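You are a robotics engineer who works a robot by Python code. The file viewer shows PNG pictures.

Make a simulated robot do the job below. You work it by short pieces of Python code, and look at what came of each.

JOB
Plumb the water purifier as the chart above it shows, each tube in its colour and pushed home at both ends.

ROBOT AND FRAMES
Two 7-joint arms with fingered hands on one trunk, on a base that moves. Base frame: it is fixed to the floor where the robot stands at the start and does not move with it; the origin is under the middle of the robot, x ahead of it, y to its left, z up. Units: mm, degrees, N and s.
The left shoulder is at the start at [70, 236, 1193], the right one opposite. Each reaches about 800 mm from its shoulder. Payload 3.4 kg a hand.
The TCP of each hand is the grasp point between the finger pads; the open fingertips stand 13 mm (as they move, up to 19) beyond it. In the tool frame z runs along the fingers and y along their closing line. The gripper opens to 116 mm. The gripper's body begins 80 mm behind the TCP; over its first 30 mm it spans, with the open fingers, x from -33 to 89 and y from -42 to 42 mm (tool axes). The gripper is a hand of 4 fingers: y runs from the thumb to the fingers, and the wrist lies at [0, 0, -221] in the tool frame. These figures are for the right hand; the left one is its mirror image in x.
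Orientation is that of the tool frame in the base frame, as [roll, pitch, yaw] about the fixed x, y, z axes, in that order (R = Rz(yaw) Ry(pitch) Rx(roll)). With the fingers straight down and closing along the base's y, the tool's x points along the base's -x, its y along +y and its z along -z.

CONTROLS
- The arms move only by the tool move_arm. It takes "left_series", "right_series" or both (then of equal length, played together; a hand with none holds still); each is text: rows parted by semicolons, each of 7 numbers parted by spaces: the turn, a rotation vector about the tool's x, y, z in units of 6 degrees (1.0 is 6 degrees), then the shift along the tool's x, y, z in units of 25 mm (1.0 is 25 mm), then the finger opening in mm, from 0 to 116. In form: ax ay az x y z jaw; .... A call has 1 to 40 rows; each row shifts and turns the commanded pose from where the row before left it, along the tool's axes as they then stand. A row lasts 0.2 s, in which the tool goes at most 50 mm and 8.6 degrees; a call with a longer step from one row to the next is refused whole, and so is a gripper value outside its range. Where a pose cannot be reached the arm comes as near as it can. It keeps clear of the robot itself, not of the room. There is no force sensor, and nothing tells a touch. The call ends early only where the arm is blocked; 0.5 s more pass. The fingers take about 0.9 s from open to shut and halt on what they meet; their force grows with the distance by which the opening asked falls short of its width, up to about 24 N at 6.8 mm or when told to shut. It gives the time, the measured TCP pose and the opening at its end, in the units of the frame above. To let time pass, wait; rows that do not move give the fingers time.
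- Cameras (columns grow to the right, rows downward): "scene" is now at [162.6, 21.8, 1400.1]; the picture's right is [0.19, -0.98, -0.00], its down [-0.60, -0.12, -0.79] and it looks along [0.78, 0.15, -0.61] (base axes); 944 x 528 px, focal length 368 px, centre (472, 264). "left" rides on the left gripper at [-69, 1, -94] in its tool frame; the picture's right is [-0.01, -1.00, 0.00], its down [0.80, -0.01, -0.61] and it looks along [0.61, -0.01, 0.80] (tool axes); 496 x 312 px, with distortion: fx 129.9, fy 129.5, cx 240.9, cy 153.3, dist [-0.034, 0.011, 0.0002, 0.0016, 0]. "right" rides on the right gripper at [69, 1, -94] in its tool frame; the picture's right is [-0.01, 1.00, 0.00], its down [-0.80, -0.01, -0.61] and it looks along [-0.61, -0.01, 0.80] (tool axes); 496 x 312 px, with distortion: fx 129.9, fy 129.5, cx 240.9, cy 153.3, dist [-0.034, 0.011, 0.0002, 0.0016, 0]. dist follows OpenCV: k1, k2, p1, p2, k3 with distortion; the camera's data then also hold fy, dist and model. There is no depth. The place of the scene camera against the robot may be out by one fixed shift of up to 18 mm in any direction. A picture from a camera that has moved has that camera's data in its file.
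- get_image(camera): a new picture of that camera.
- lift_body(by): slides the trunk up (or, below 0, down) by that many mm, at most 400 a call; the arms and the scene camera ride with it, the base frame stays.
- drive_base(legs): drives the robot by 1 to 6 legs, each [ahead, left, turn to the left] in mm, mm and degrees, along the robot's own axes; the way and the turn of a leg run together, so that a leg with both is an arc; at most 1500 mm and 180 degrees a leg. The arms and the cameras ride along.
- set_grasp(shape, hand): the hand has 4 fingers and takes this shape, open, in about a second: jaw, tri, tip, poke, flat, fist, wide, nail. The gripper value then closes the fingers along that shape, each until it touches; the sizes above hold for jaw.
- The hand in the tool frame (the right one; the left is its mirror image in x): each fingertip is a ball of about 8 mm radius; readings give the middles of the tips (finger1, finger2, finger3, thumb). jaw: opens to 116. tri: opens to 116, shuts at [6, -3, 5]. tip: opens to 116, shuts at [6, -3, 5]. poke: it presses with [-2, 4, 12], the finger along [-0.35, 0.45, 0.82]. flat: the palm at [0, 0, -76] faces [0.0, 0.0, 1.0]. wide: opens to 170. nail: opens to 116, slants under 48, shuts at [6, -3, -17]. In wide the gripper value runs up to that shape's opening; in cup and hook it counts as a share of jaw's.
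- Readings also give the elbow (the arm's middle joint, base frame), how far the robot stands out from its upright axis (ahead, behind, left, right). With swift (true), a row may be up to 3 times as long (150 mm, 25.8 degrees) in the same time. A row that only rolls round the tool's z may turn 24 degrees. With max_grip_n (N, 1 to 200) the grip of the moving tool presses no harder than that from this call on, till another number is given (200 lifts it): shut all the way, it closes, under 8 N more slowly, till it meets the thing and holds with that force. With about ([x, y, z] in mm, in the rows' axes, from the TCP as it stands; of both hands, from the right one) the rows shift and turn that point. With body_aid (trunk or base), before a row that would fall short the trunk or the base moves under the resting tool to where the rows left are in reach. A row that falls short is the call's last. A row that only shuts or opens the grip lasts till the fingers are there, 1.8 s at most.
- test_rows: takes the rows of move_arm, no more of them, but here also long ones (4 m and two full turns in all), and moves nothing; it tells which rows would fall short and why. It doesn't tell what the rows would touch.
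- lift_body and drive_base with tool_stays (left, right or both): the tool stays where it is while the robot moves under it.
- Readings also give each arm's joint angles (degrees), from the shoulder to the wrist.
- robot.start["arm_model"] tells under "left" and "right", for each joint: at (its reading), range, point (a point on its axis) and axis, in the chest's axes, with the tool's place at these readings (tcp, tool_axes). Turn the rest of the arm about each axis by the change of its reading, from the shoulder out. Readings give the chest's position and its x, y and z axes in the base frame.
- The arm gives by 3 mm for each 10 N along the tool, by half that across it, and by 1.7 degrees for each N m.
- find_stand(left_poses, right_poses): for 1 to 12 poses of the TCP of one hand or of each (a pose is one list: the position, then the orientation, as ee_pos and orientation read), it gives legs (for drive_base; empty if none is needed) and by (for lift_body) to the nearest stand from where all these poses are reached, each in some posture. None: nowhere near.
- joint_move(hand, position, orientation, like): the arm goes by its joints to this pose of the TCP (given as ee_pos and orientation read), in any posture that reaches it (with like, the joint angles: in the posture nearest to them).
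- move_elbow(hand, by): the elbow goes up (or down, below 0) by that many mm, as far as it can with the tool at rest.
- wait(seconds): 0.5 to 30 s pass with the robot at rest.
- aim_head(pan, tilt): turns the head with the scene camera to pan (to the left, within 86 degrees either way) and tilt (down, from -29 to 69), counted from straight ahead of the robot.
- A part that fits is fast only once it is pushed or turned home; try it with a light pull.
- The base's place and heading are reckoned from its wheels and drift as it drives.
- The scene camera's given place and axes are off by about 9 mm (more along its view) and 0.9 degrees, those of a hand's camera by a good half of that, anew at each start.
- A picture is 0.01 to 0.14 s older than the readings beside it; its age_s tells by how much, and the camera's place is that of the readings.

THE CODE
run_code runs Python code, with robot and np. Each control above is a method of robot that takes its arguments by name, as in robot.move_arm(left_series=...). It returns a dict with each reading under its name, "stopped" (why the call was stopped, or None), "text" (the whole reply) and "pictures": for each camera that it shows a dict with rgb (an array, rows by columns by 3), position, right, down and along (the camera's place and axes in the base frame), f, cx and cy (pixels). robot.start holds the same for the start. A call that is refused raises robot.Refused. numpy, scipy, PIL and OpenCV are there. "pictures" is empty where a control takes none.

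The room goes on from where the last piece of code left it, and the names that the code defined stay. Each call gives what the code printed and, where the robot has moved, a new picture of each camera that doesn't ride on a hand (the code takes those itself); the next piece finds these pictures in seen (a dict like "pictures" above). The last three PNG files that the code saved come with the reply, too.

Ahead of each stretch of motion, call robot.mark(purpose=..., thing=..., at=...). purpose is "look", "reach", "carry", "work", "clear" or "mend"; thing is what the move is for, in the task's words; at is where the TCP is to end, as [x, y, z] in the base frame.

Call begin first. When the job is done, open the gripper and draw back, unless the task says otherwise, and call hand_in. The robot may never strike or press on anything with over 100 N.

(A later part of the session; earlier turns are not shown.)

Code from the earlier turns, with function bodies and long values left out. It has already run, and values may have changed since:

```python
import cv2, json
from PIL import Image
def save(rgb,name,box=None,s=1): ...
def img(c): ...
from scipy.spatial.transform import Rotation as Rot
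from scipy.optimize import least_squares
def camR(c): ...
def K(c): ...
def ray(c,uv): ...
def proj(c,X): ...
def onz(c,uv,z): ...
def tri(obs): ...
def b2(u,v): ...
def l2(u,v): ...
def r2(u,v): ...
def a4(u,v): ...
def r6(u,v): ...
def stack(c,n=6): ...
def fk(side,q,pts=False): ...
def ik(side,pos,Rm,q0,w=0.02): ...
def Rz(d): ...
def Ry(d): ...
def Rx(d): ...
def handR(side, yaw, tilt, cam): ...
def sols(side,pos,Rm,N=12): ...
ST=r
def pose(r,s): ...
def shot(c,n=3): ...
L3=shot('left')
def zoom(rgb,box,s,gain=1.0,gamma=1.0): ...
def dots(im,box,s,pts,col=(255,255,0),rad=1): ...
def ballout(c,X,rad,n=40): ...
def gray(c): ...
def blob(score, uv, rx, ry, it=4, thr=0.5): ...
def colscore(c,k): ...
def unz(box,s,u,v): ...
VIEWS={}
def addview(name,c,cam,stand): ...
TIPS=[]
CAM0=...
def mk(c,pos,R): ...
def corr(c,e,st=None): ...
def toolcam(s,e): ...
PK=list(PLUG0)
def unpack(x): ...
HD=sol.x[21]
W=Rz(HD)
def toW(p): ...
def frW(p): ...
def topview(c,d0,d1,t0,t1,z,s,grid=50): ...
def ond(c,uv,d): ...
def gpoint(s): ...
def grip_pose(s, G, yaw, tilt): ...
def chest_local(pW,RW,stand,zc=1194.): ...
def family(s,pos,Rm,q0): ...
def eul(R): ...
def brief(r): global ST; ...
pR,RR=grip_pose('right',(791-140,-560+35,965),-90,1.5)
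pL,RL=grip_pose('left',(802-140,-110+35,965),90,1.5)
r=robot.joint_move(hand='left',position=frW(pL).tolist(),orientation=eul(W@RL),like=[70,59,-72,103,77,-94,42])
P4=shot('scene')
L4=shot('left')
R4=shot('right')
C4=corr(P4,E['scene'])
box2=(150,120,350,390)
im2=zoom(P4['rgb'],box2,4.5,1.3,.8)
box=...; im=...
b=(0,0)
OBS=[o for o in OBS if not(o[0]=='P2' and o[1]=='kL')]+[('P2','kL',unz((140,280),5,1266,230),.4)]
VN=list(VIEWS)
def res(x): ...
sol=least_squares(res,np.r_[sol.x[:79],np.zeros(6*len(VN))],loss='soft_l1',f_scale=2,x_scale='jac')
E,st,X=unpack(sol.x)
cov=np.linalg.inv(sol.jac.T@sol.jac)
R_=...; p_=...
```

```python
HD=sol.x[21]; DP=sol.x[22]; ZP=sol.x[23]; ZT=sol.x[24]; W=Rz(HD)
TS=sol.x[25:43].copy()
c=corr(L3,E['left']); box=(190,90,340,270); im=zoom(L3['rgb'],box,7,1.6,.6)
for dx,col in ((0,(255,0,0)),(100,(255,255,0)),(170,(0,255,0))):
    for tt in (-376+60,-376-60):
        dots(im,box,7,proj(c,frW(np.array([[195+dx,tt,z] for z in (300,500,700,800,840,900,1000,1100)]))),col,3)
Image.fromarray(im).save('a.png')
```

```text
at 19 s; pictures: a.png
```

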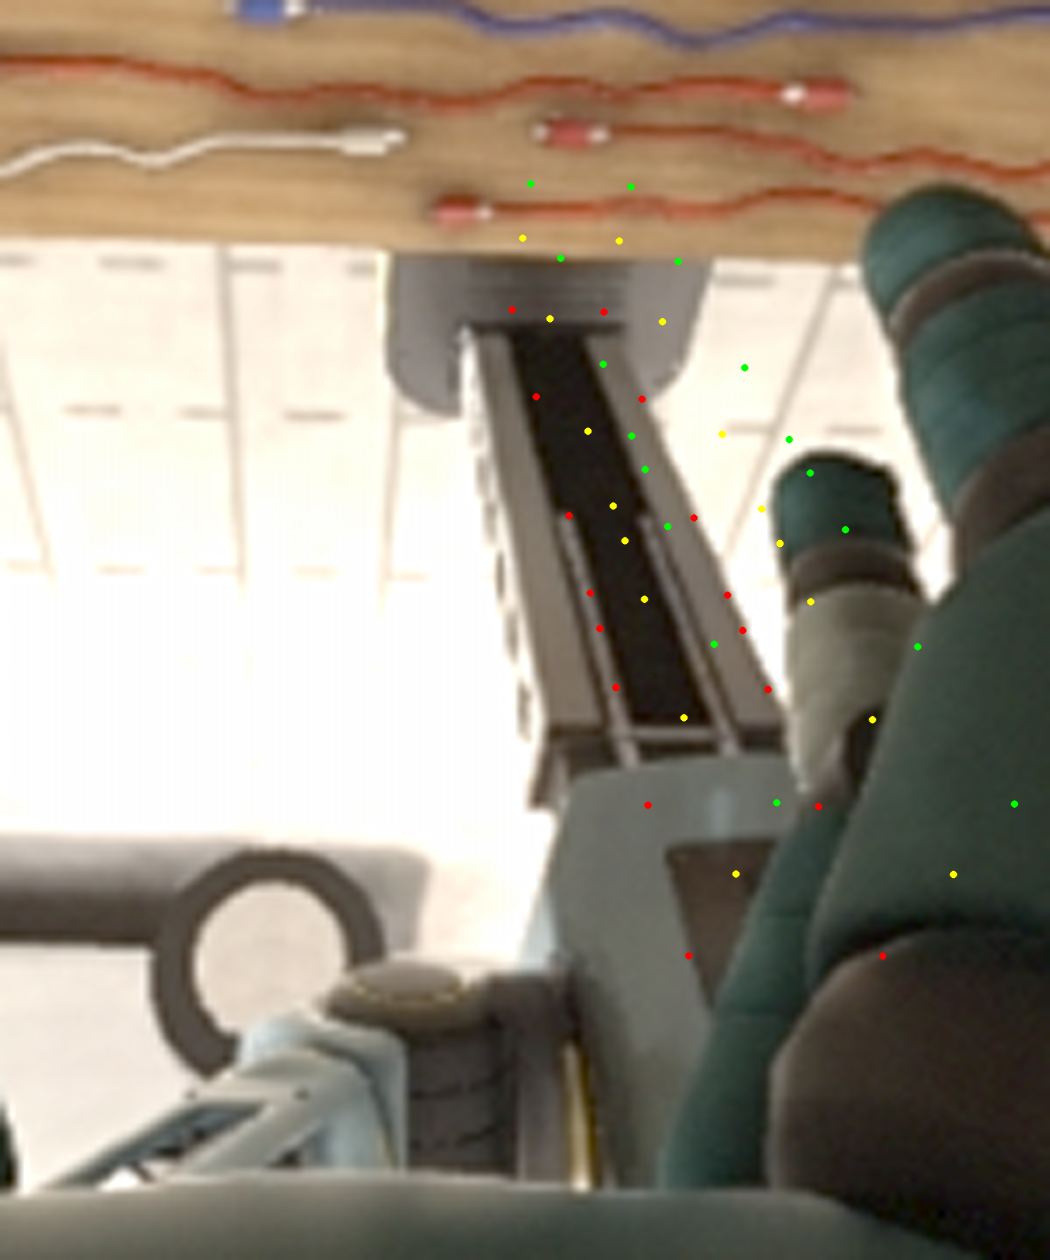

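```python
PW={k:(X[k]@W) for k in X}   # bench coordinates of plugs and ports
# ports: regular spacing
gaps=np.array([57,45,57,45,57,45,57,45,57,57,45,45,57,45,57,45,57.]); tsr=np.r_[0,-np.cumsum(gaps)]
tsr+=np.mean(TS-tsr); print(TS-tsr)
for i in range(18): PW[i]=np.array([DP,tsr[i],ZP])
OFF=np.zeros(3)
def toW(p): return np.asarray(p,float)@W+OFF
def frW(p): return (np.asarray(p,float)-OFF)@W.T
def camW(c):
    q=corr(c,E[c['name']]); return mk(q,toW(q['position']),W.T@camR(q))
def drive_to(d,t_,**kw):
    x,y,h=ST['robot x, y, heading']; cur=toW([x,y,0]); hh=h-np.degrees(np.arctan2(W[1,0],W[0,0]))
    v=Rz(hh/2).T@np.array([d-cur[0],t_-cur[1],0])
    return robot.drive_base(legs=[[float(v[0]),float(v[1]),float(-hh) if abs(hh)>.4 else 0.]],**kw)
robot.mark(purpose="reach",thing="blue tube",at=frW([791,-541,965]).tolist())
r=drive_to(333,-410); brief(r)
P5=shot('scene'); L5=shot('left'); R5=shot('right')
def overlay(c,box,s,keys=None,gain=1.0,gamma=1.0,cw=None):
    im=zoom(c['rgb'],box,s,gain,gamma); cw=cw or camW(c)
    P=np.array([PW[k] for k in (keys if keys is not None else PW)]); P=P[((P-cw['position'])@camR(cw))[:,2]>20]
    dots(im,box,s,proj(cw,P),(255,255,0),2); return im
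def put(im,name): Image.fromarray(im).save(name)
put(overlay(L5,(0,0,496,312),3.5),'b.png'); put(overlay(R5,(0,0,496,312),3.5),'c.png')
put(overlay(P5,(0,200,944,528),2),'a.png')
```

```text
[-0.53 -0.21  0.05  0.2   0.33  0.48  0.72  0.66  0.58  0.45  0.42  0.24  0.06 -0.15 -0.33 -0.71 -0.8  -1.45]
left G [ 806.7 -116.2  964.7] yaw 89.2 tilt 1.5 roll -0.1 w 116.1 q [  71   59  -67  105   81 -100   42]
right G [ 789.8 -564.9  964.2] yaw -90.8 tilt 1.4 roll 0.0 w 115.4 q [  73   38  -70  106   78 -103   64]
t 21.4 stopped None base [ 335.12 -413.77] 0.12 chest z 1194.5
at 21 s; pictures: scene, b.png, c.png, a.png
```

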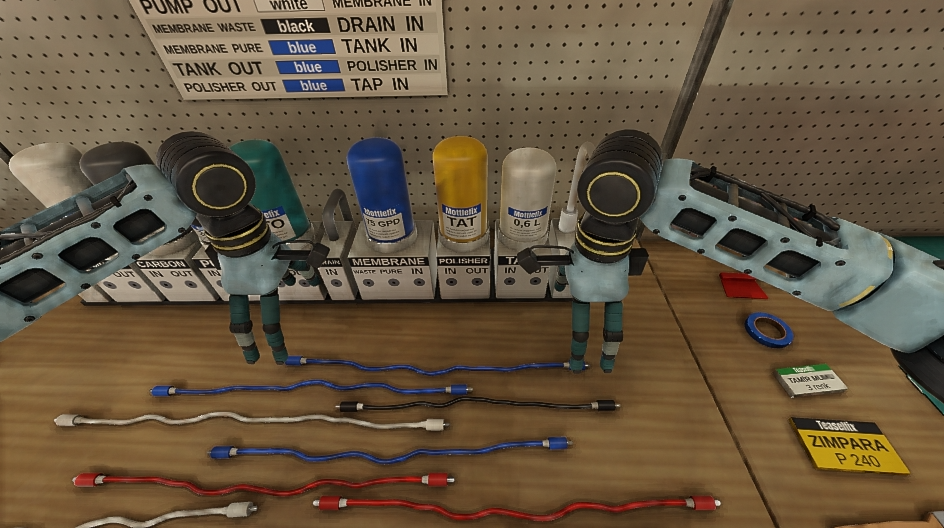

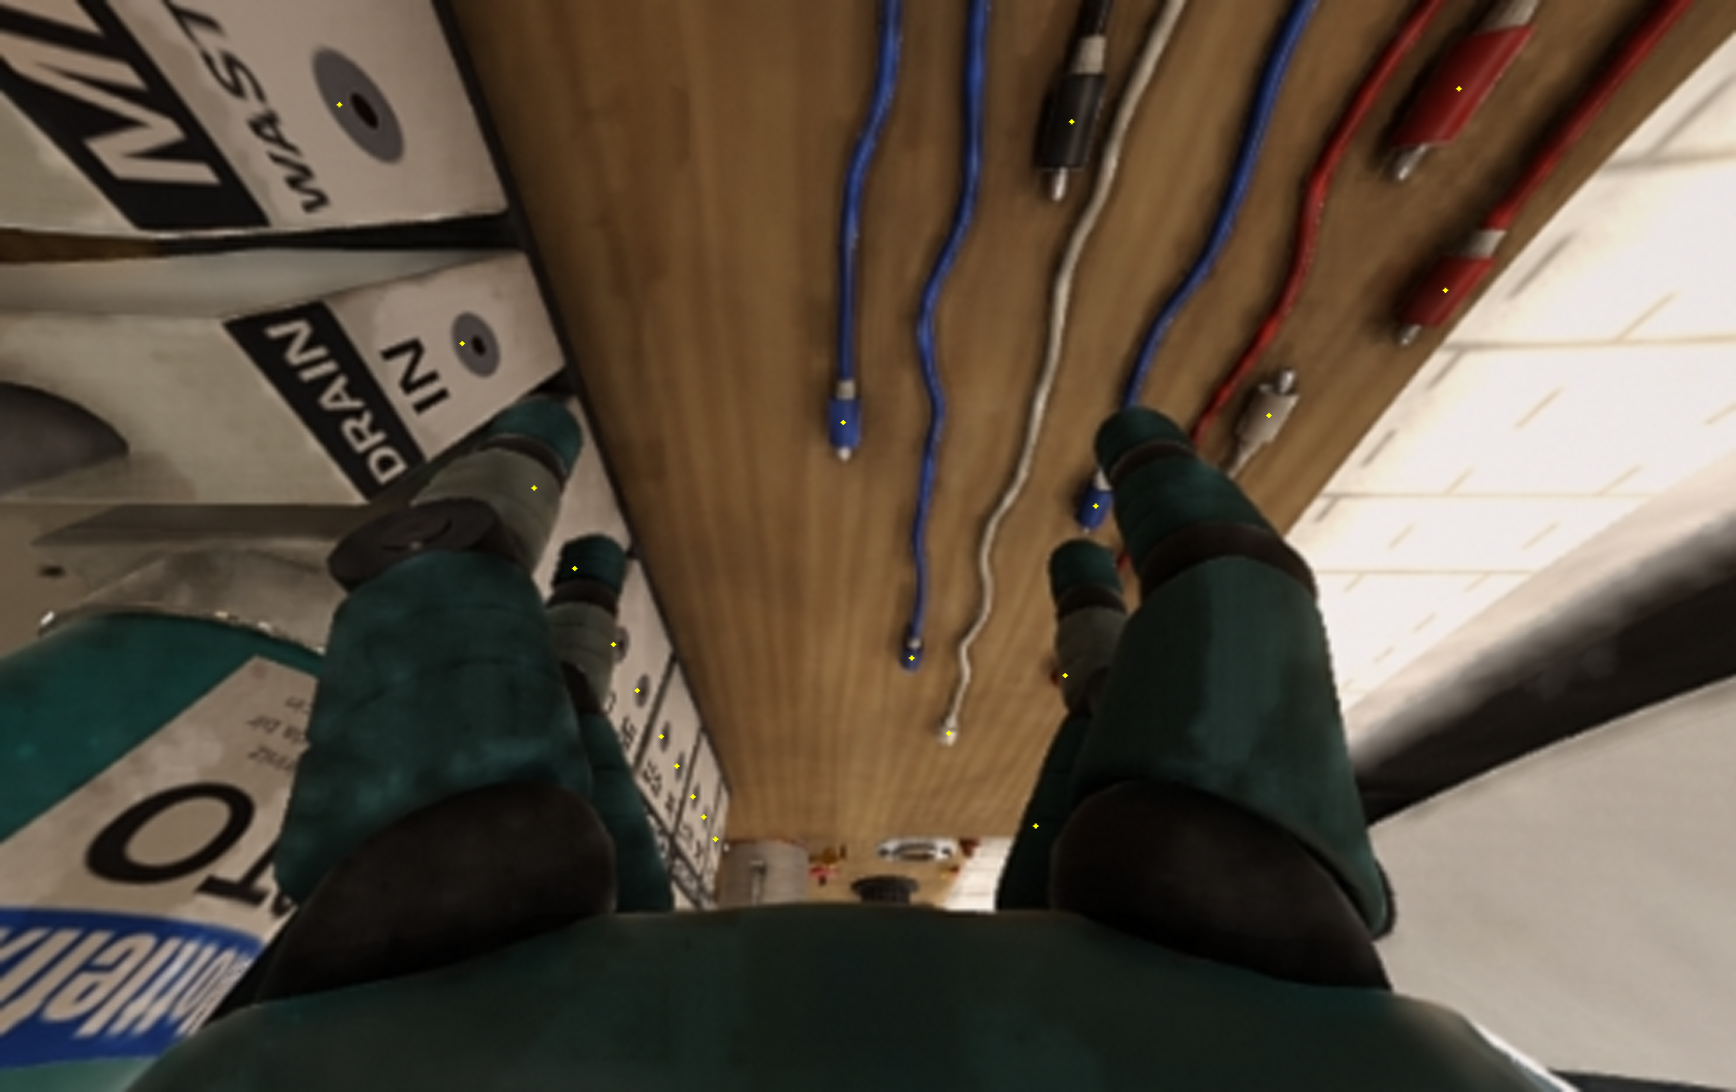

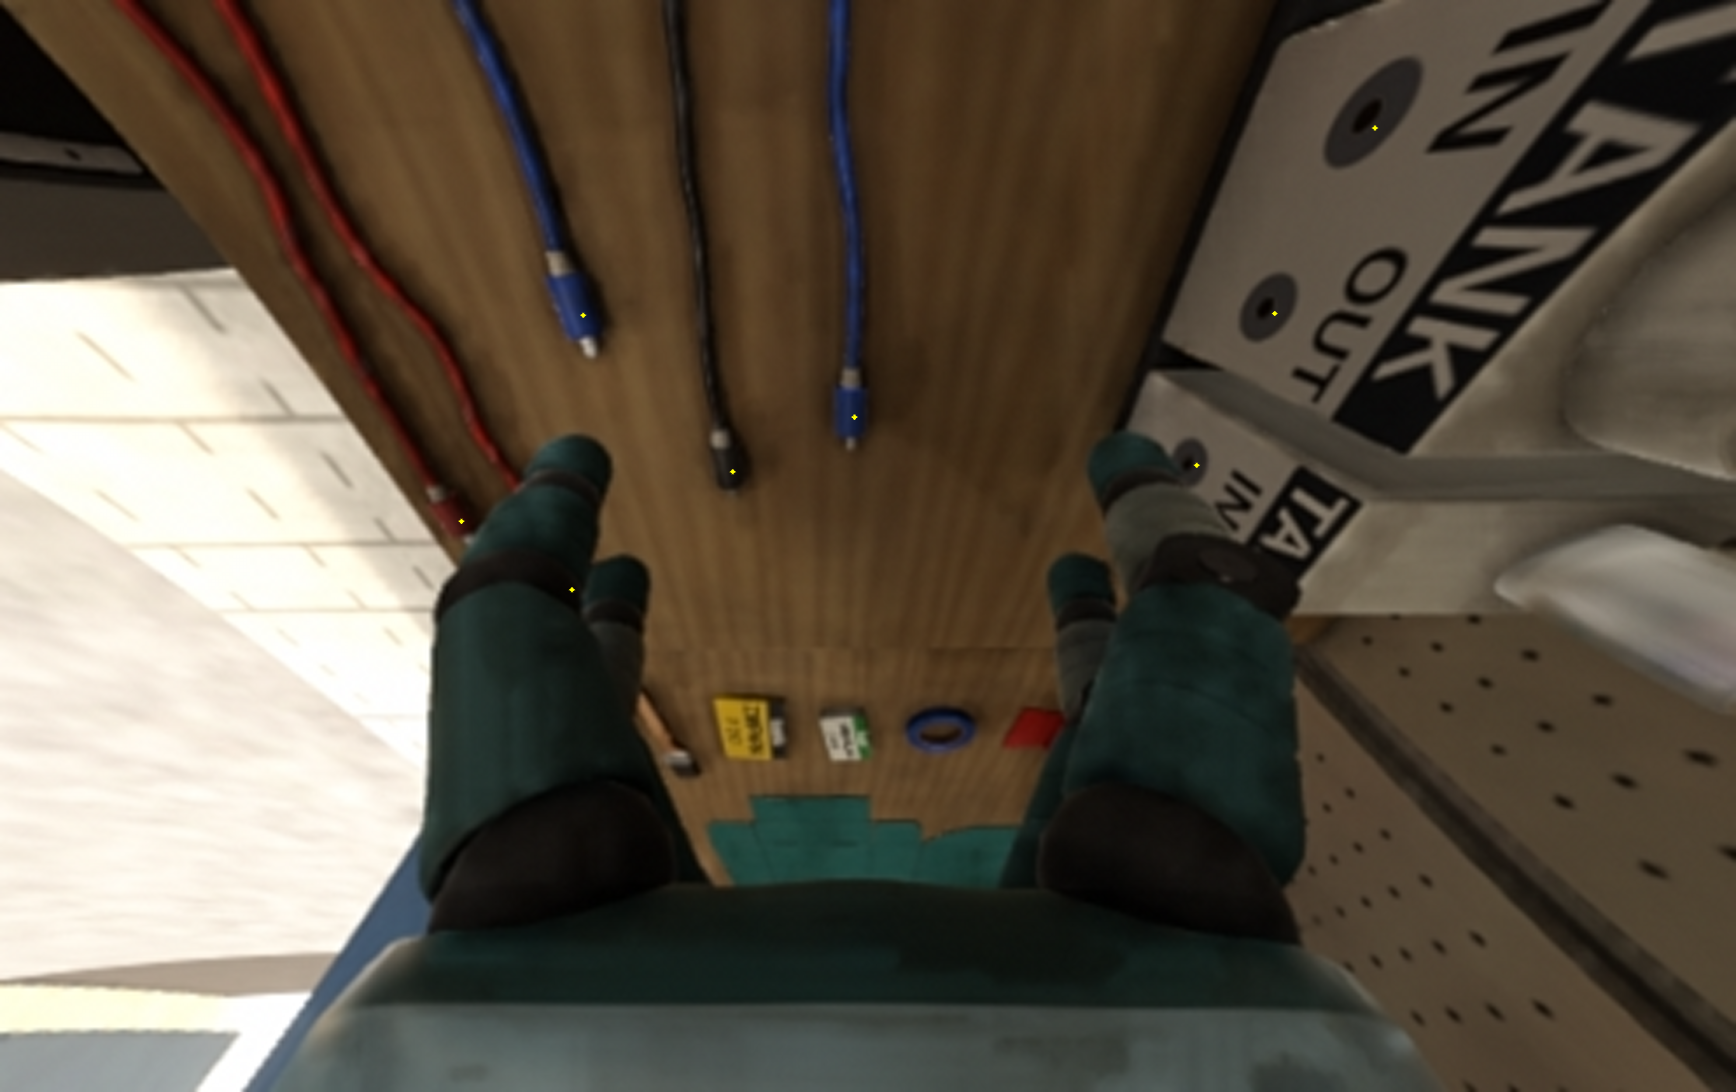

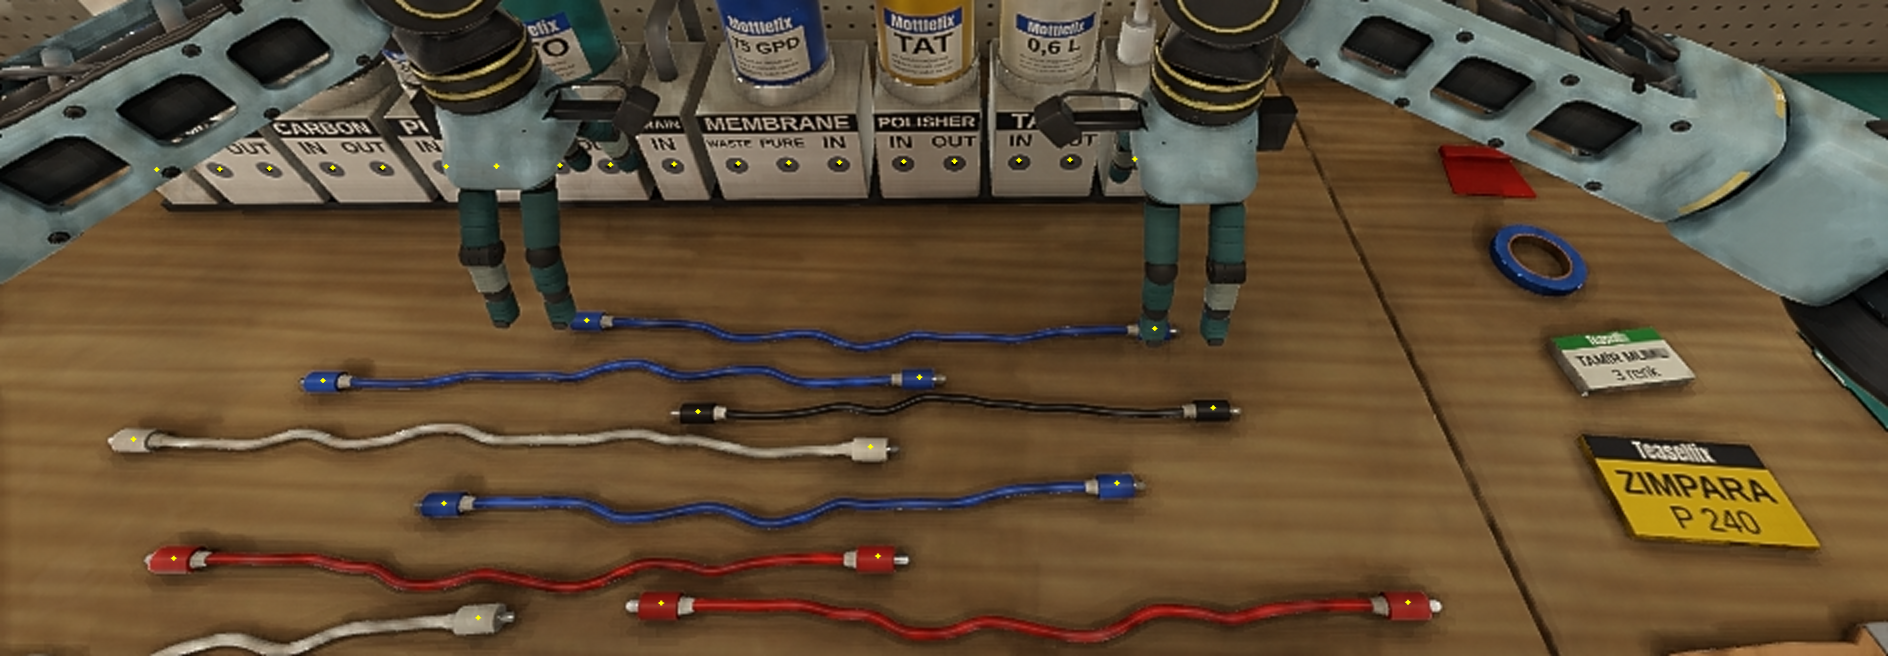

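```python
addview('L5',L5,'left',2); addview('R5',R5,'right',2); addview('P5',P5,'scene',2)
for k,uv in {'bCL':(845,423),'kL':(1072,120),'rBL':(1461,89),'rAL':(1446,292),'wAR':(1267,416),'bAL':(1094,509),'bBL':(911,659),'wBL':(948,734)}.items(): OBS.append(('L5',k,unz(b,3.5,*uv),.6 if k[0]!='r' else 1))
for k,uv,rr in ((10,(363,109),(7,8)),(9,(478,345),(4.5,5))): OBS.append(('L5',k,blob(-gray(L5),unz(b,3.5,*uv),*rr),.35))
for k,uv in {'bCR':(851,411),'kR':(728,467),'bAR':(575,306)}.items(): OBS.append(('R5',k,unz(b,3.5,*uv),.6))
for k,uv,rr in ((15,(1368,117),(7,8)),(16,(1266,309),(4.5,5))): OBS.append(('R5',k,blob(-gray(R5),unz(b,3.5,*uv),*rr),.35))
cw=camW(P5)
for i in (1,2,3,4,9,10,11,12,13,14,15,16): OBS.append(('P5',i,blob(-gray(P5),proj(cw,PW[i])+[0,1],7,5.5),.25))
for k in ('bBL','bBR','bAL','bAR','rCL','rCR','rBL','rBR','wBR'): OBS.append(('P5',k,blob(colscore(P5,k[0]),proj(cw,PW[k]),12,8,thr=.55),.5))
VN=list(VIEWS)
def unpack(x):
    E={'scene':x[0:6],'left':x[6:12],'right':x[12:18]}; st={0:x[18:21],1:np.zeros(3),2:x[28:31]}
    hd,dp,zp,zt,t0,ga,gb=x[21:28]; ts=t0-np.r_[0,np.cumsum(np.where(gaps>50,gb,ga))]
    nn=np.array([np.cos(np.radians(hd)),np.sin(np.radians(hd)),0]); tt=np.array([-nn[1],nn[0],0])
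    X={i:nn*dp+tt*ts[i]+[0,0,zp] for i in range(18)}
    for j,k in enumerate(PK): X[k]=np.r_[x[43+2*j:45+2*j],zt]
    return E,st,X
def res2(x): return np.r_[res(x),x[31:43],x[28:31]/[8,8,1]]
x0=np.r_[sol.x,np.zeros(18)]; x0[25:28]=[tsr[0],45,57]; x0[28:43]=0
sol2=least_squares(res2,x0,loss='soft_l1',f_scale=2,x_scale='jac')
E,st,X=unpack(sol2.x); print(E,st,sol2.x[21:28],np.sqrt(np.mean(sol2.fun**2)))
cov=np.linalg.inv(sol2.jac.T@sol2.jac); print(np.sqrt(np.diag(cov))[:31]); print(dict(zip(VN,sol2.x[79:].reshape(-1,6))))
dv=sol2.x[79:].reshape(-1,6)
for j,nm in enumerate(VN):
    c=corr(VIEWS[nm][0],E[VIEWS[nm][1]]+dv[j],st[VIEWS[nm][2]])
    if nm[1] in '45' and nm[0]!='P': print(nm,[(q[1],(proj(c,X[q[1]])-q[2]).round(1).tolist()) for q in OBS if q[0]==nm])
```

```text
{'scene': array([-3.81, 11.59,  2.3 ,  0.55, -0.84,  0.69]), 'left': array([ 1.6 ,  2.62,  9.23,  0.04,  0.16, -0.15]), 'right': array([-1.03, -1.13,  1.21,  0.48, -0.06, -0.29])} {0: array([-6.8 ,  7.29,  0.16]), 1: array([0., 0., 0.]), 2: array([ 2.06, -1.19,  0.08])} [ 18.34 930.17 899.3  849.3  310.58  45.09  56.99] 0.5410595161871384
[1.15 1.69 1.12 0.14 0.12 0.11 0.52 0.5  0.59 0.12 0.13 0.12 0.32 0.35 0.64 0.13 0.12 0.12 1.28 1.28 0.12 0.13 1.18 1.   1.   2.07 0.15 0.17 1.01 1.01 0.1 ]
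{'P0': array([-0.19, -0.13,  0.26, -0.01,  0.08,  0.01]), 'L0': array([ 0.17,  0.17, -0.1 , -0.01,  0.02,  0.  ]), 'R0': array([-0.05, -0.26,  0.03,  0.1 ,  0.07, -0.05]), 'P2': array([ 0.24, -0.34, -0.29, -0.02, -0.05, -0.01]), 'L3': array([ 0.49, -0.35,  0.24, -0.03,  0.11,  0.02]), 'R3': array([ 0.37, -0.58,  0.26,  0.02, -0.01,  0.  ]), 'L4': array([ 0.05,  1.34,  0.35, -0.02, -0.04,  0.  ]), 'R4': array([ 0.16,  0.04,  1.34, -0.01, -0.03,  0.01]), 'L5': array([-0.31,  1.39, -0.73,  0.01, -0.06, -0.05]), 'R5': array([ 0.09,  0.56,  0.25, -0.04, -0.01, -0.  ]), 'P5': array([-0.09,  0.58,  0.04,  0.05, -0.05,  0.02])}
L4 [('bCL', [0.3, 1.1]), ('bBL', [0.4, -0.1]), ('wBL', [0.1, -0.6]), ('bAL', [-0.0, 0.5]), ('rCL', [0.1, -0.1]), ('wAR', [-0.1, 0.2]), ('rAL', [0.0, 0.1]), ('wAL', [0.3, -0.2]), (8, [-0.1, -0.0]), (7, [-0.0, -0.0]), (6, [-0.0, -0.2])]
R4 [('bAR', [-0.1, 0.1]), ('kR', [0.2, 0.5]), ('rAR', [0.0, -0.4]), ('rBR', [0.4, -0.3]), (16, [-0.1, 0.1]), (17, [0.1, -0.1])]
L5 [('bCL', [0.5, -0.2]), ('kL', [0.7, 1.1]), ('rBL', [-0.8, 1.2]), ('rAL', [-0.3, 0.0]), ('wAR', [0.6, 0.1]), ('bAL', [0.8, -0.8]), ('bBL', [0.6, -0.6]), ('wBL', [0.5, -0.5]), (10, [-0.2, 0.2]), (9, [-0.3, -0.3])]
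R5 [('bCR', [-0.5, 0.0]), ('kR', [-0.3, -0.2]), ('bAR', [0.1, 0.3]), (15, [-0.1, 0.2]), (16, [0.3, -0.3])]
at 21 s; pictures: none, as the robot has not moved
```

```python
HD=sol2.x[21]; DP=sol2.x[22]; ZP=sol2.x[23]; ZT=sol2.x[24]; W1=Rz(HD)
PW={k:(X[k]@W1) for k in X}
def setframe(stc):
    global W,OFF
    c0=np.array([600.,0,0]); Z=Rz(stc[2]); W=Z.T@W1; OFF=(c0-Z@c0+[stc[0],stc[1],0])@W1
setframe(st[2])
from scipy.interpolate import PchipInterpolator
SIDES=('left','right')
def est(s):
    p_,R_=pose(ST,s); R=W.T@R_; return toW(p_)+R@gpoint(s),R
def ytr(s,R):
    a=R@np.array([-1. if s=='right' else 1,0,0]); yaw=np.degrees(np.arctan2(a[1],a[0])); tilt=np.degrees(np.arcsin(a[2]))
    return yaw,tilt
JAW={'left':116.,'right':116.}
def plan(s,way,start=None):
    # way: list of (G, yaw, tilt, jaw); returns dense path
    G0,R0=start or est(s); y0,t0=ytr(s,R0); dR=handR(s,y0,t0,'rear').T@R0; rv=Rot.from_matrix(dR).as_rotvec()
    Q=np.array([np.r_[G0,y0,t0,JAW[s],1]]+[np.r_[w[0],w[1],w[2],w[3],0] for w in way]); return Q,rv
def rows_from(s,Q,rv):
    P=[];Rs=[]
    for q in Q:
        R=handR(s,q[3],q[4],'rear')@Rot.from_rotvec(rv*q[6]).as_matrix(); Rs.append(R); P.append(q[:3]-R@gpoint(s))
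    out=[]
    for i in range(1,len(Q)):
        a=np.degrees(Rot.from_matrix(Rs[i-1].T@Rs[i]).as_rotvec())/6; d=Rs[i-1].T@(P[i]-P[i-1])/25
        out.append(' '.join('%.4f'%v for v in np.r_[a,d])+' %.1f'%np.clip(Q[i,5],0,116))
    return ';'.join(out)
def go(left=None,right=None,v=28,w=7,start={},test=False,quiet=False,nmin=2,**kw):
    ways={s:x for s,x in (('left',left),('right',right)) if x}
    PL={s:plan(s,x,start.get(s)) for s,x in ways.items()}
    seg=np.max([np.maximum(np.linalg.norm(np.diff(Q[:,:3],axis=0),axis=1)/v,np.abs(np.diff(Q[:,3:5],axis=0)).max(1)/w) for Q,_ in PL.values()],0)+0.05
    T=np.r_[0,np.cumsum(seg)]; N=max(nmin,int(np.ceil(T[-1]*1.1+1)))
    while True:
        sp=np.minimum(1,np.minimum(np.arange(N)+1,N-np.arange(N))/2.0); u=np.r_[0,np.cumsum(sp)]/sp.sum()*T[-1]
        ser={s+'_series':rows_from(s,PchipInterpolator(T,Q)(np.clip(u,0,T[-1])),rv) for s,(Q,rv) in PL.items()}
        A=np.array([[float(z) for z in row.split()] for x in ser.values() for row in x.split(';')])
        if np.linalg.norm(A[:,:3],axis=1).max()*6<8.5 and np.linalg.norm(A[:,3:6],axis=1).max()*25<49: break
        N+=1
    if test: return robot.test_rows(**ser)
    r=robot.move_arm(**ser,**kw)
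    for s,x in ways.items(): JAW[s]=x[-1][3]
    if not quiet: brief(r)
    else: globals()['ST']=r
    return r
def nudge(left=None,right=None,n=2,jaw=None,**kw):
    # shift by a bench-frame vector, no turn
    ser={}
    for s,d in (('left',left),('right',right)):
        if d is None: continue
        if jaw is not None: JAW[s]=jaw
        dt=est(s)[1].T@np.asarray(d,float)/25/n
        ser[s+'_series']=';'.join(['0 0 0 %.4f %.4f %.4f %.1f'%(*dt,JAW[s])]*n)
    r=robot.move_arm(**ser,**kw); brief(r); return r
def hv(yaw): return np.array([np.cos(np.radians(yaw)),np.sin(np.radians(yaw)),0])
BACK=4.5; PT=2.0
def pickG(k,yaw,up=0): return PW[k]-BACK*hv(yaw)+[0,0,.5+38*np.sin(np.radians(PT))+up]
print(PW['bCL'],PW['bCR'])
robot.mark(purpose="reach",thing="blue tube",at=frW(pickG('bCR',-90)).tolist())
r=go(left=[(pickG('bCL',90,24),90,PT,30)],right=[(pickG('bCR',-90,24),-90,PT,30)],v=22)
def cyl(c0,ax,r,s0,s1,n=24):
    a=np.cross(ax,[0,0,1.]); a/=np.linalg.norm(a); bb=np.cross(ax,a); th=np.linspace(0,2*np.pi,n,endpoint=False)
    ring=r*(np.outer(np.cos(th),a)+np.outer(np.sin(th),bb)); return np.vstack([c0+ax*s0+ring,c0+ax*s1+ring])
PLUG=dict(r=7.5,h=12.5,pin=10,pr=3.1,fer=10,fr=5)
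def drawplug(im,box,s,cw,c0,ax,col=(255,255,0)):
    for r_,s0,s1 in ((PLUG['r'],-PLUG['h'],PLUG['h']),(PLUG['pr'],PLUG['h'],PLUG['h']+PLUG['pin']),(PLUG['fr'],-PLUG['h']-PLUG['fer'],-PLUG['h'])):
        uv=proj(cw,cyl(c0,ax,r_,s0,s1)); uv=((uv-box[:2]+.5)*s-.5)
        hull=cv2.convexHull((uv*4).round().astype(np.int32)); cv2.polylines(im,[hull],True,col,1,cv2.LINE_AA,2)
def tipsdraw(im,box,sc,s):
    tc=toolcam(s,E[s])
    for f in ST[s+'_fingertips']: dots(im,box,sc,ballout(tc,np.array(f),8,24),(255,0,0),1)
LL=shot('left'); RR_=shot('right')
ims=[]
for c,s,k,yaw in ((LL,'left','bCL',90),(RR_,'right','bCR',-90)):
    box=np.array((200,95,285,200)); im=zoom(c['rgb'],box,11,1.3,.8); drawplug(im,box,11,camW(c),PW[k],hv(yaw)); tipsdraw(im,box,11,s); ims.append(im)
put(np.hstack(ims),'a.png')
```

```text
[ 805.13 -103.31  849.3 ] [ 793.93 -561.62  849.3 ]
left G [ 806.5 -107.2  875.1] yaw 89.9 tilt 2.0 roll -0.1 w 32.5 q [ 62  59 -71 102  73 -89  41]
right G [ 795.7 -556.3  877.5] yaw -90.3 tilt 2.0 roll -0.1 w 32.7 q [ 65  36 -76 101  69 -94  62]
t 23.2 stopped None base [ 338.02 -415.07] 0.26 chest z 1195.0
at 23 s; pictures: scene, a.png
```

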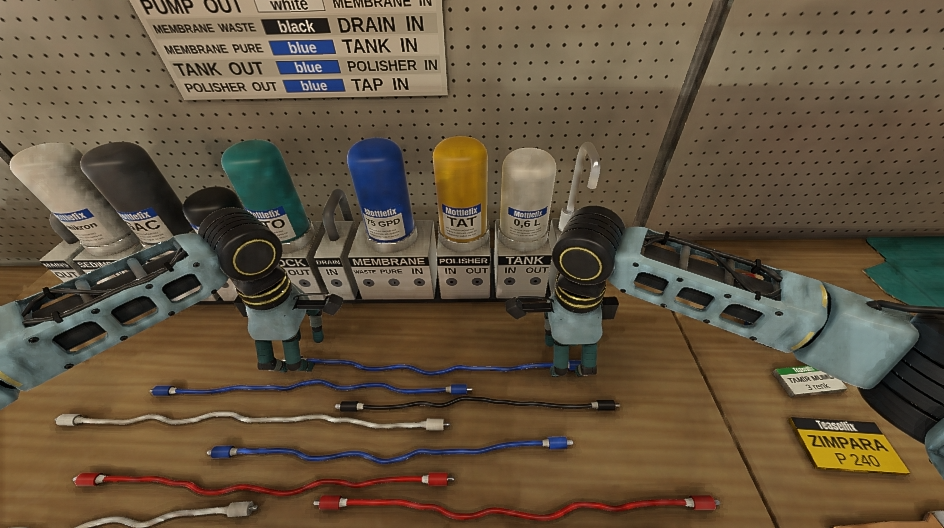

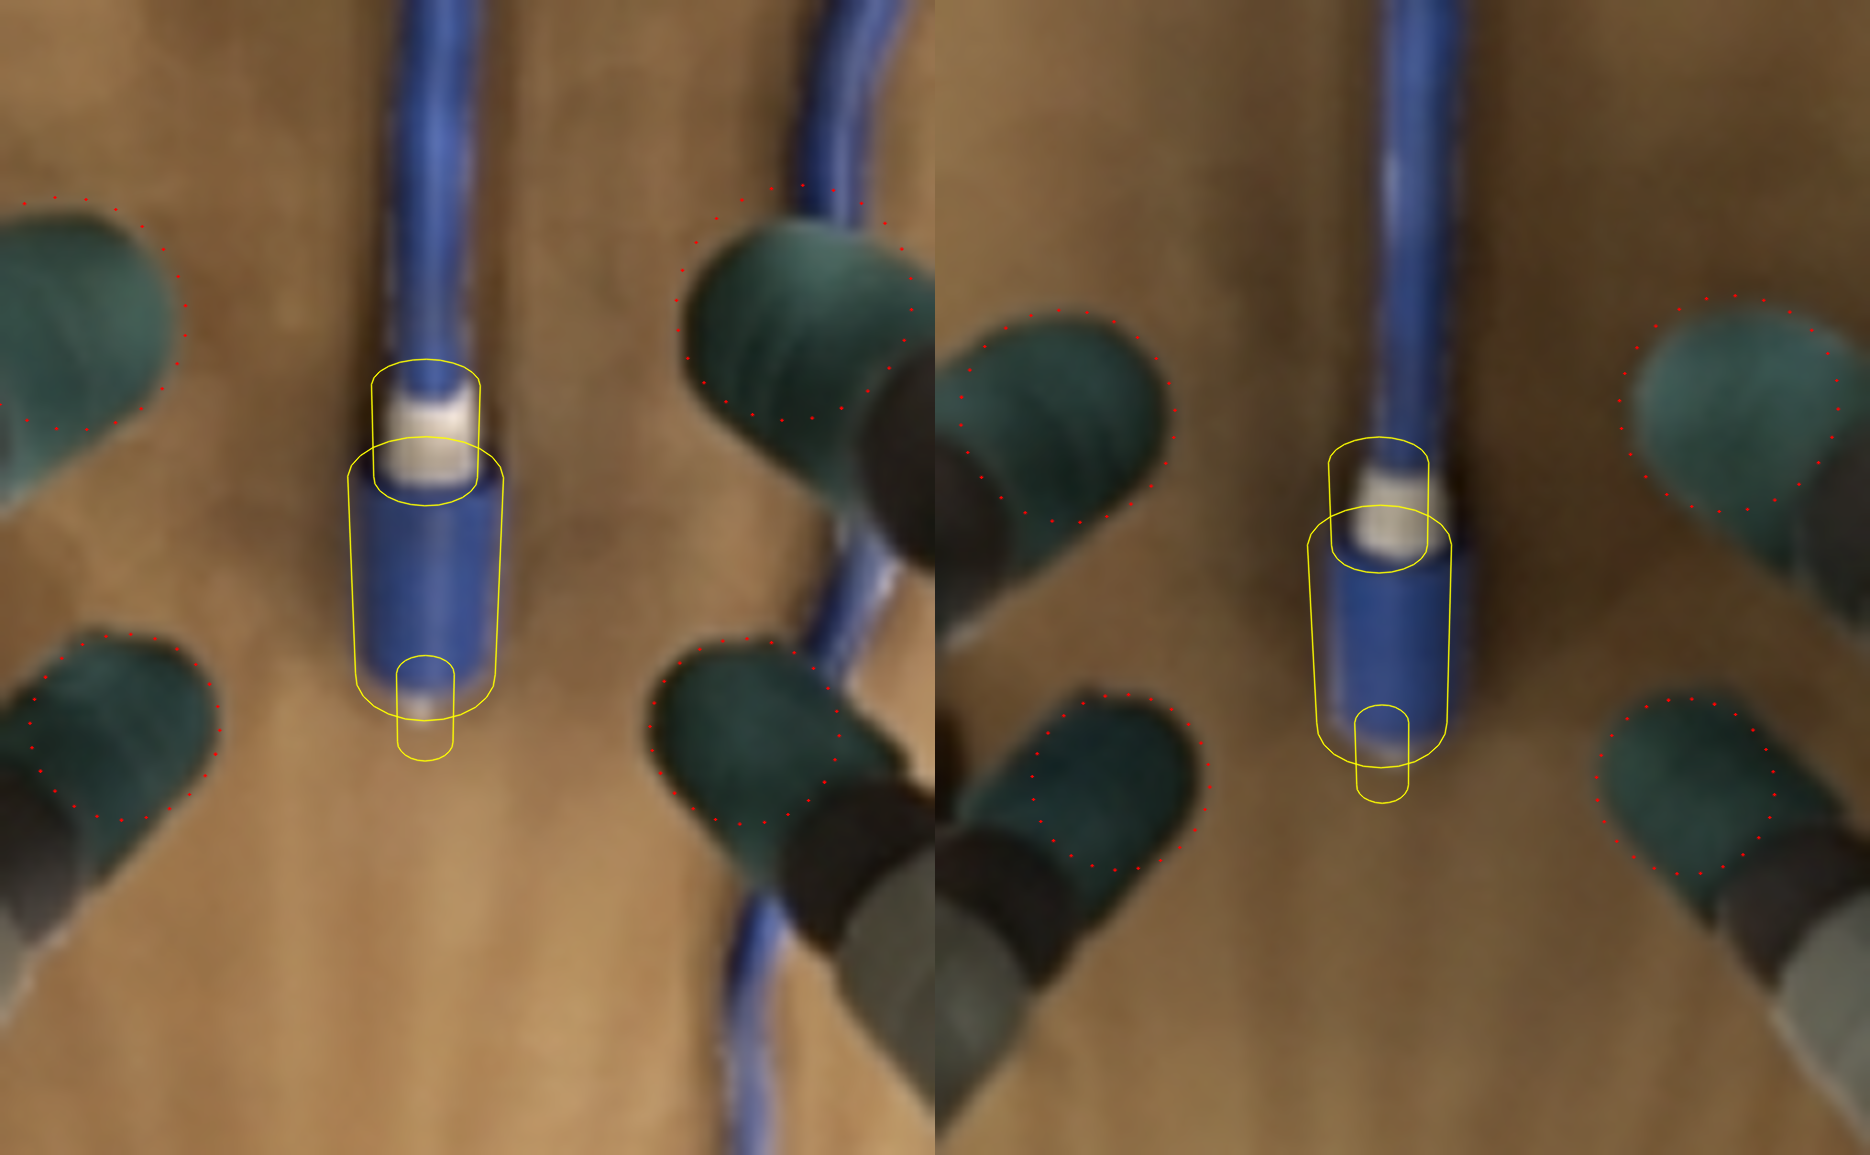

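```python
def rect(c,cw,c0,ax,s=12,L=34,Wd=14,gain=1.3,gamma=.8):
    # picture rectified onto the plane through the plug's axis that faces the camera
    v=cw['position']-c0; side=np.cross(ax,v); side/=np.linalg.norm(side)
    A,B=np.meshgrid(np.arange(-L,L,1/s),np.arange(-Wd,Wd,1/s))
    uv=proj(cw,c0+np.outer(A.ravel(),ax)+np.outer(B.ravel(),side)).astype(np.float32)
    im=cv2.remap(c['rgb'],uv[:,0].reshape(A.shape),uv[:,1].reshape(A.shape),cv2.INTER_CUBIC)
    im=(np.clip(im/255*gain,0,1)**gamma*255).astype(np.uint8)
    for a in range(-30,31,5): cv2.line(im,(int((a+L)*s),0),(int((a+L)*s),20 if a%10==0 else 10),(255,255,0))
    for a in (-10,-7.5,-5,0,5,7.5,10): cv2.line(im,(0,int((a+Wd)*s)),(15,int((a+Wd)*s)),(255,255,0))
    cv2.putText(im,'%.0f deg'%np.degrees(np.arcsin(ax@v/np.linalg.norm(v))),(20,im.shape[0]-10),0,.6,(255,255,0))
    return im
def vw(nm):
    j=VN.index(nm); c=corr(VIEWS[nm][0],E[VIEWS[nm][1]]+dv[j],st[VIEWS[nm][2]]); return mk(c,c['position']@W1,W1.T@camR(c))
ims=[rect(VIEWS[nm][0],vw(nm),PW[k],hv(y)) for nm,k,y in (('L5','kL',90),('P5','rCR',-90),('P5','bBR',-90),('P5','wBR',-90),('P5','rBL',90),('L4','rAL',90),('L4','wAR',-90),('L5','bCL',90))]
put(np.vstack([np.hstack(ims[i:i+2]) for i in range(0,8,2)]),'a.png')
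```

```text
at 23 s; pictures: a.png
```

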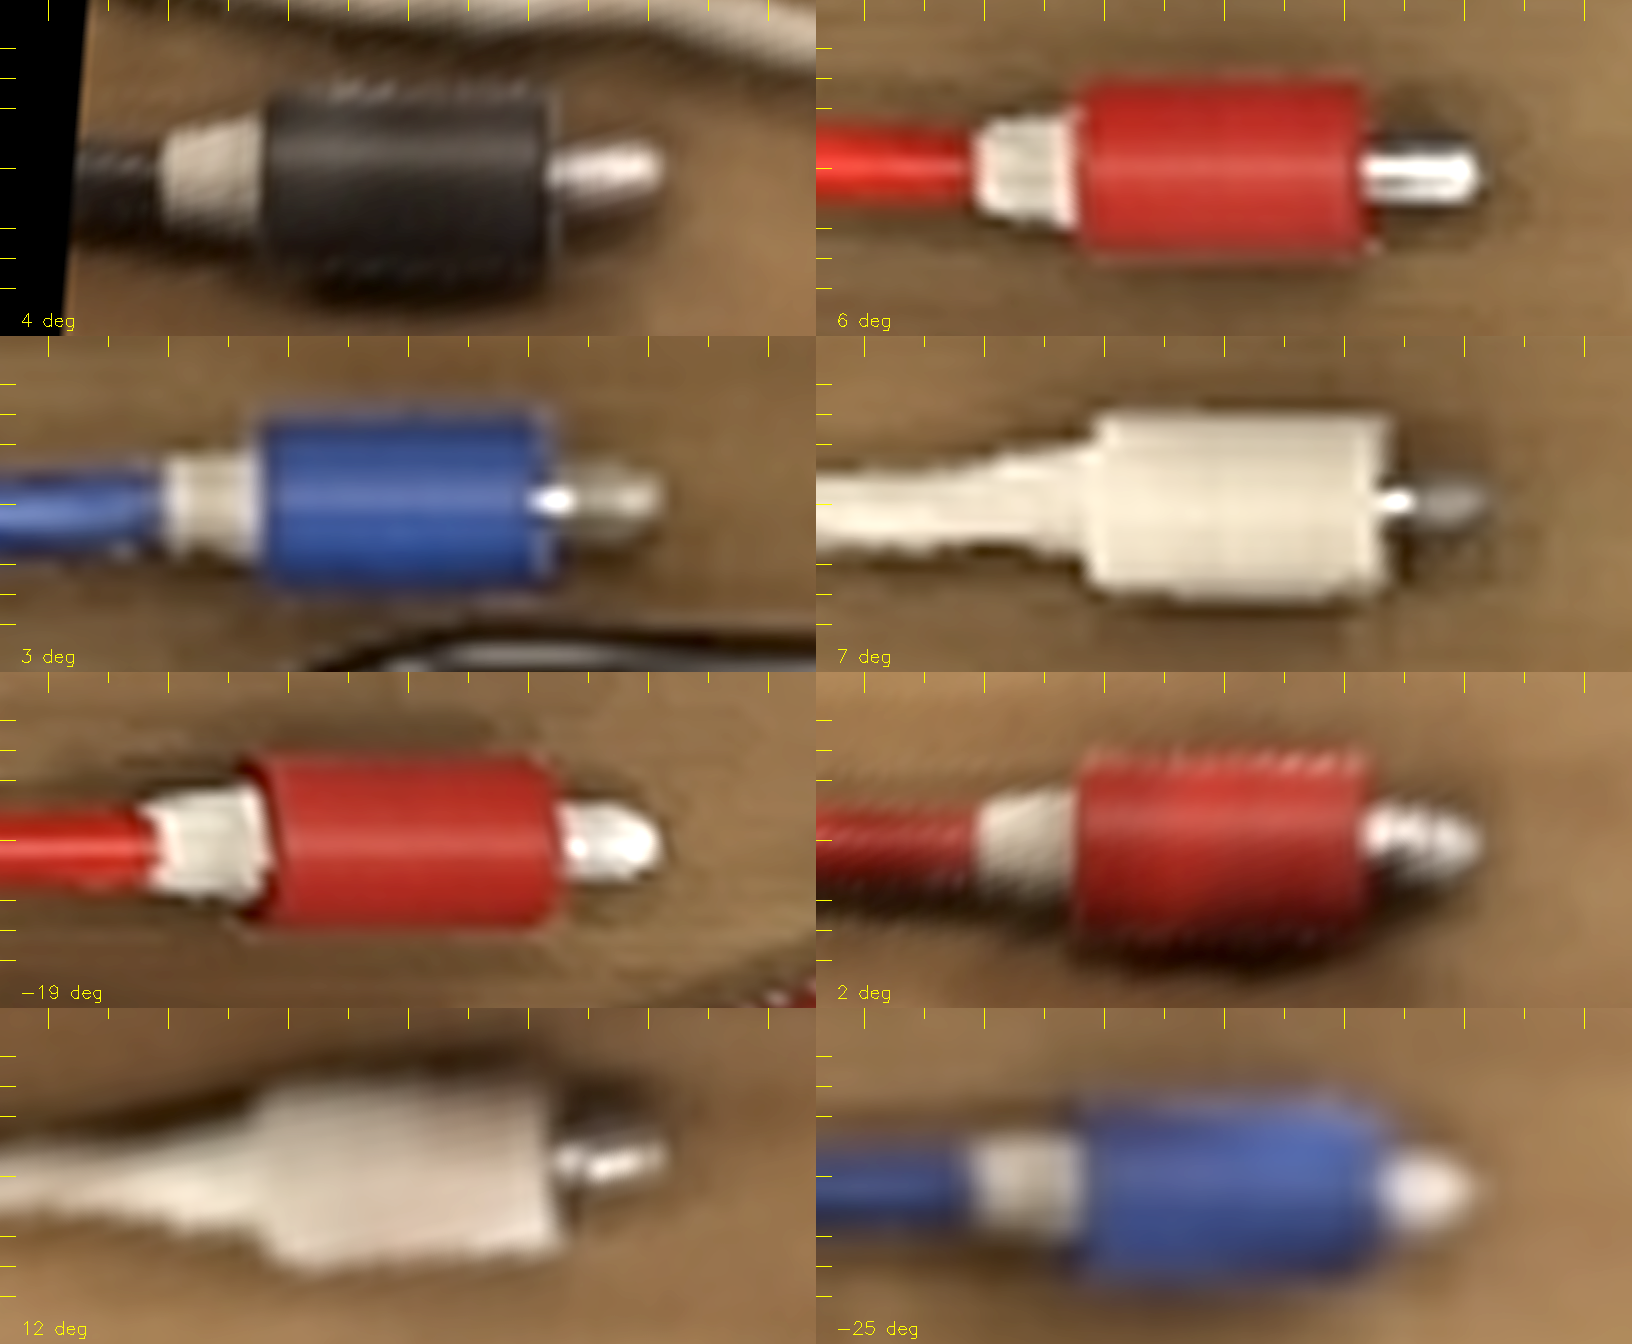

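```python
PLUG=dict(r=7.4,h=12,pin=9.5,pr=3.15,fer=8,fr=4.6)
def camG(c):
    s=c['name']; R=camR(c)@CAM0[s][1].T; p=c['position']-R@CAM0[s][0]; return toW(p+R@gpoint(s))
def fkG(s):
    pf,Rf=fk(s,ST[s+'_joint angles']); A=np.array(ST['chest axes']).T; return toW(A@(pf+Rf@gpoint(s))+ST['chest position'])
for s,c in (('left',LL),('right',RR_)): print(s,est(s)[0],camG(c),fkG(s))
L6,R6=LL,RR_; ST6=ST
r=nudge(left=[0,0,-26.5],right=[0,0,-27.5],n=3,jaw=27)
LL=shot('left'); RR_=shot('right')
for s,c in (('left',LL),('right',RR_)): print(s,est(s)[0],camG(c),fkG(s),ST[s+'_fingertips'])
ims=[]
for c,s,k,yaw in ((LL,'left','bCL',90),(RR_,'right','bCR',-90)):
    box=np.array((200,95,285,200)); im=zoom(c['rgb'],box,11,1.3,.8); drawplug(im,box,11,camW(c),PW[k],hv(yaw)); tipsdraw(im,box,11,s); ims.append(im)
put(np.hstack(ims),'a.png')
```

```text
left [ 806.5  -107.16  875.07] [ 803.95 -106.96  875.92] [ 803.28 -106.98  877.96]
right [ 795.72 -556.31  877.47] [ 796.39 -555.6   878.07] [ 793.2  -557.47  878.96]
left G [ 805.8 -105.6  851.6] yaw 90.0 tilt 2.0 roll 0.1 w 27.3 q [ 59  58 -72 100  71 -85  41]
right G [ 792.7 -557.8  850.1] yaw -90.2 tilt 1.9 roll -0.0 w 27.5 q [ 62  36 -77  99  66 -91  61]
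t 24.4 stopped None base [ 338.02 -415.07] 0.26 chest z 1193.8
left [ 805.75 -105.55  851.57] [ 804.26 -106.64  851.76] [ 803.89 -106.14  851.36] [[-19.0, 21.8, 5.2], [18.9, 20.6, 5.2], [19.6, -22.6, 4.7], [-18.5, -22.3, 3.6]]
right [ 792.73 -557.83  850.13] [ 794.01 -555.89  852.02] [ 792.45 -556.84  850.75] [[19.9, 20.8, 3.6], [-19.2, 20.6, 4.0], [-18.9, -20.7, 5.2], [19.8, -20.9, 4.1]]
at 24 s; pictures: scene, a.png
```

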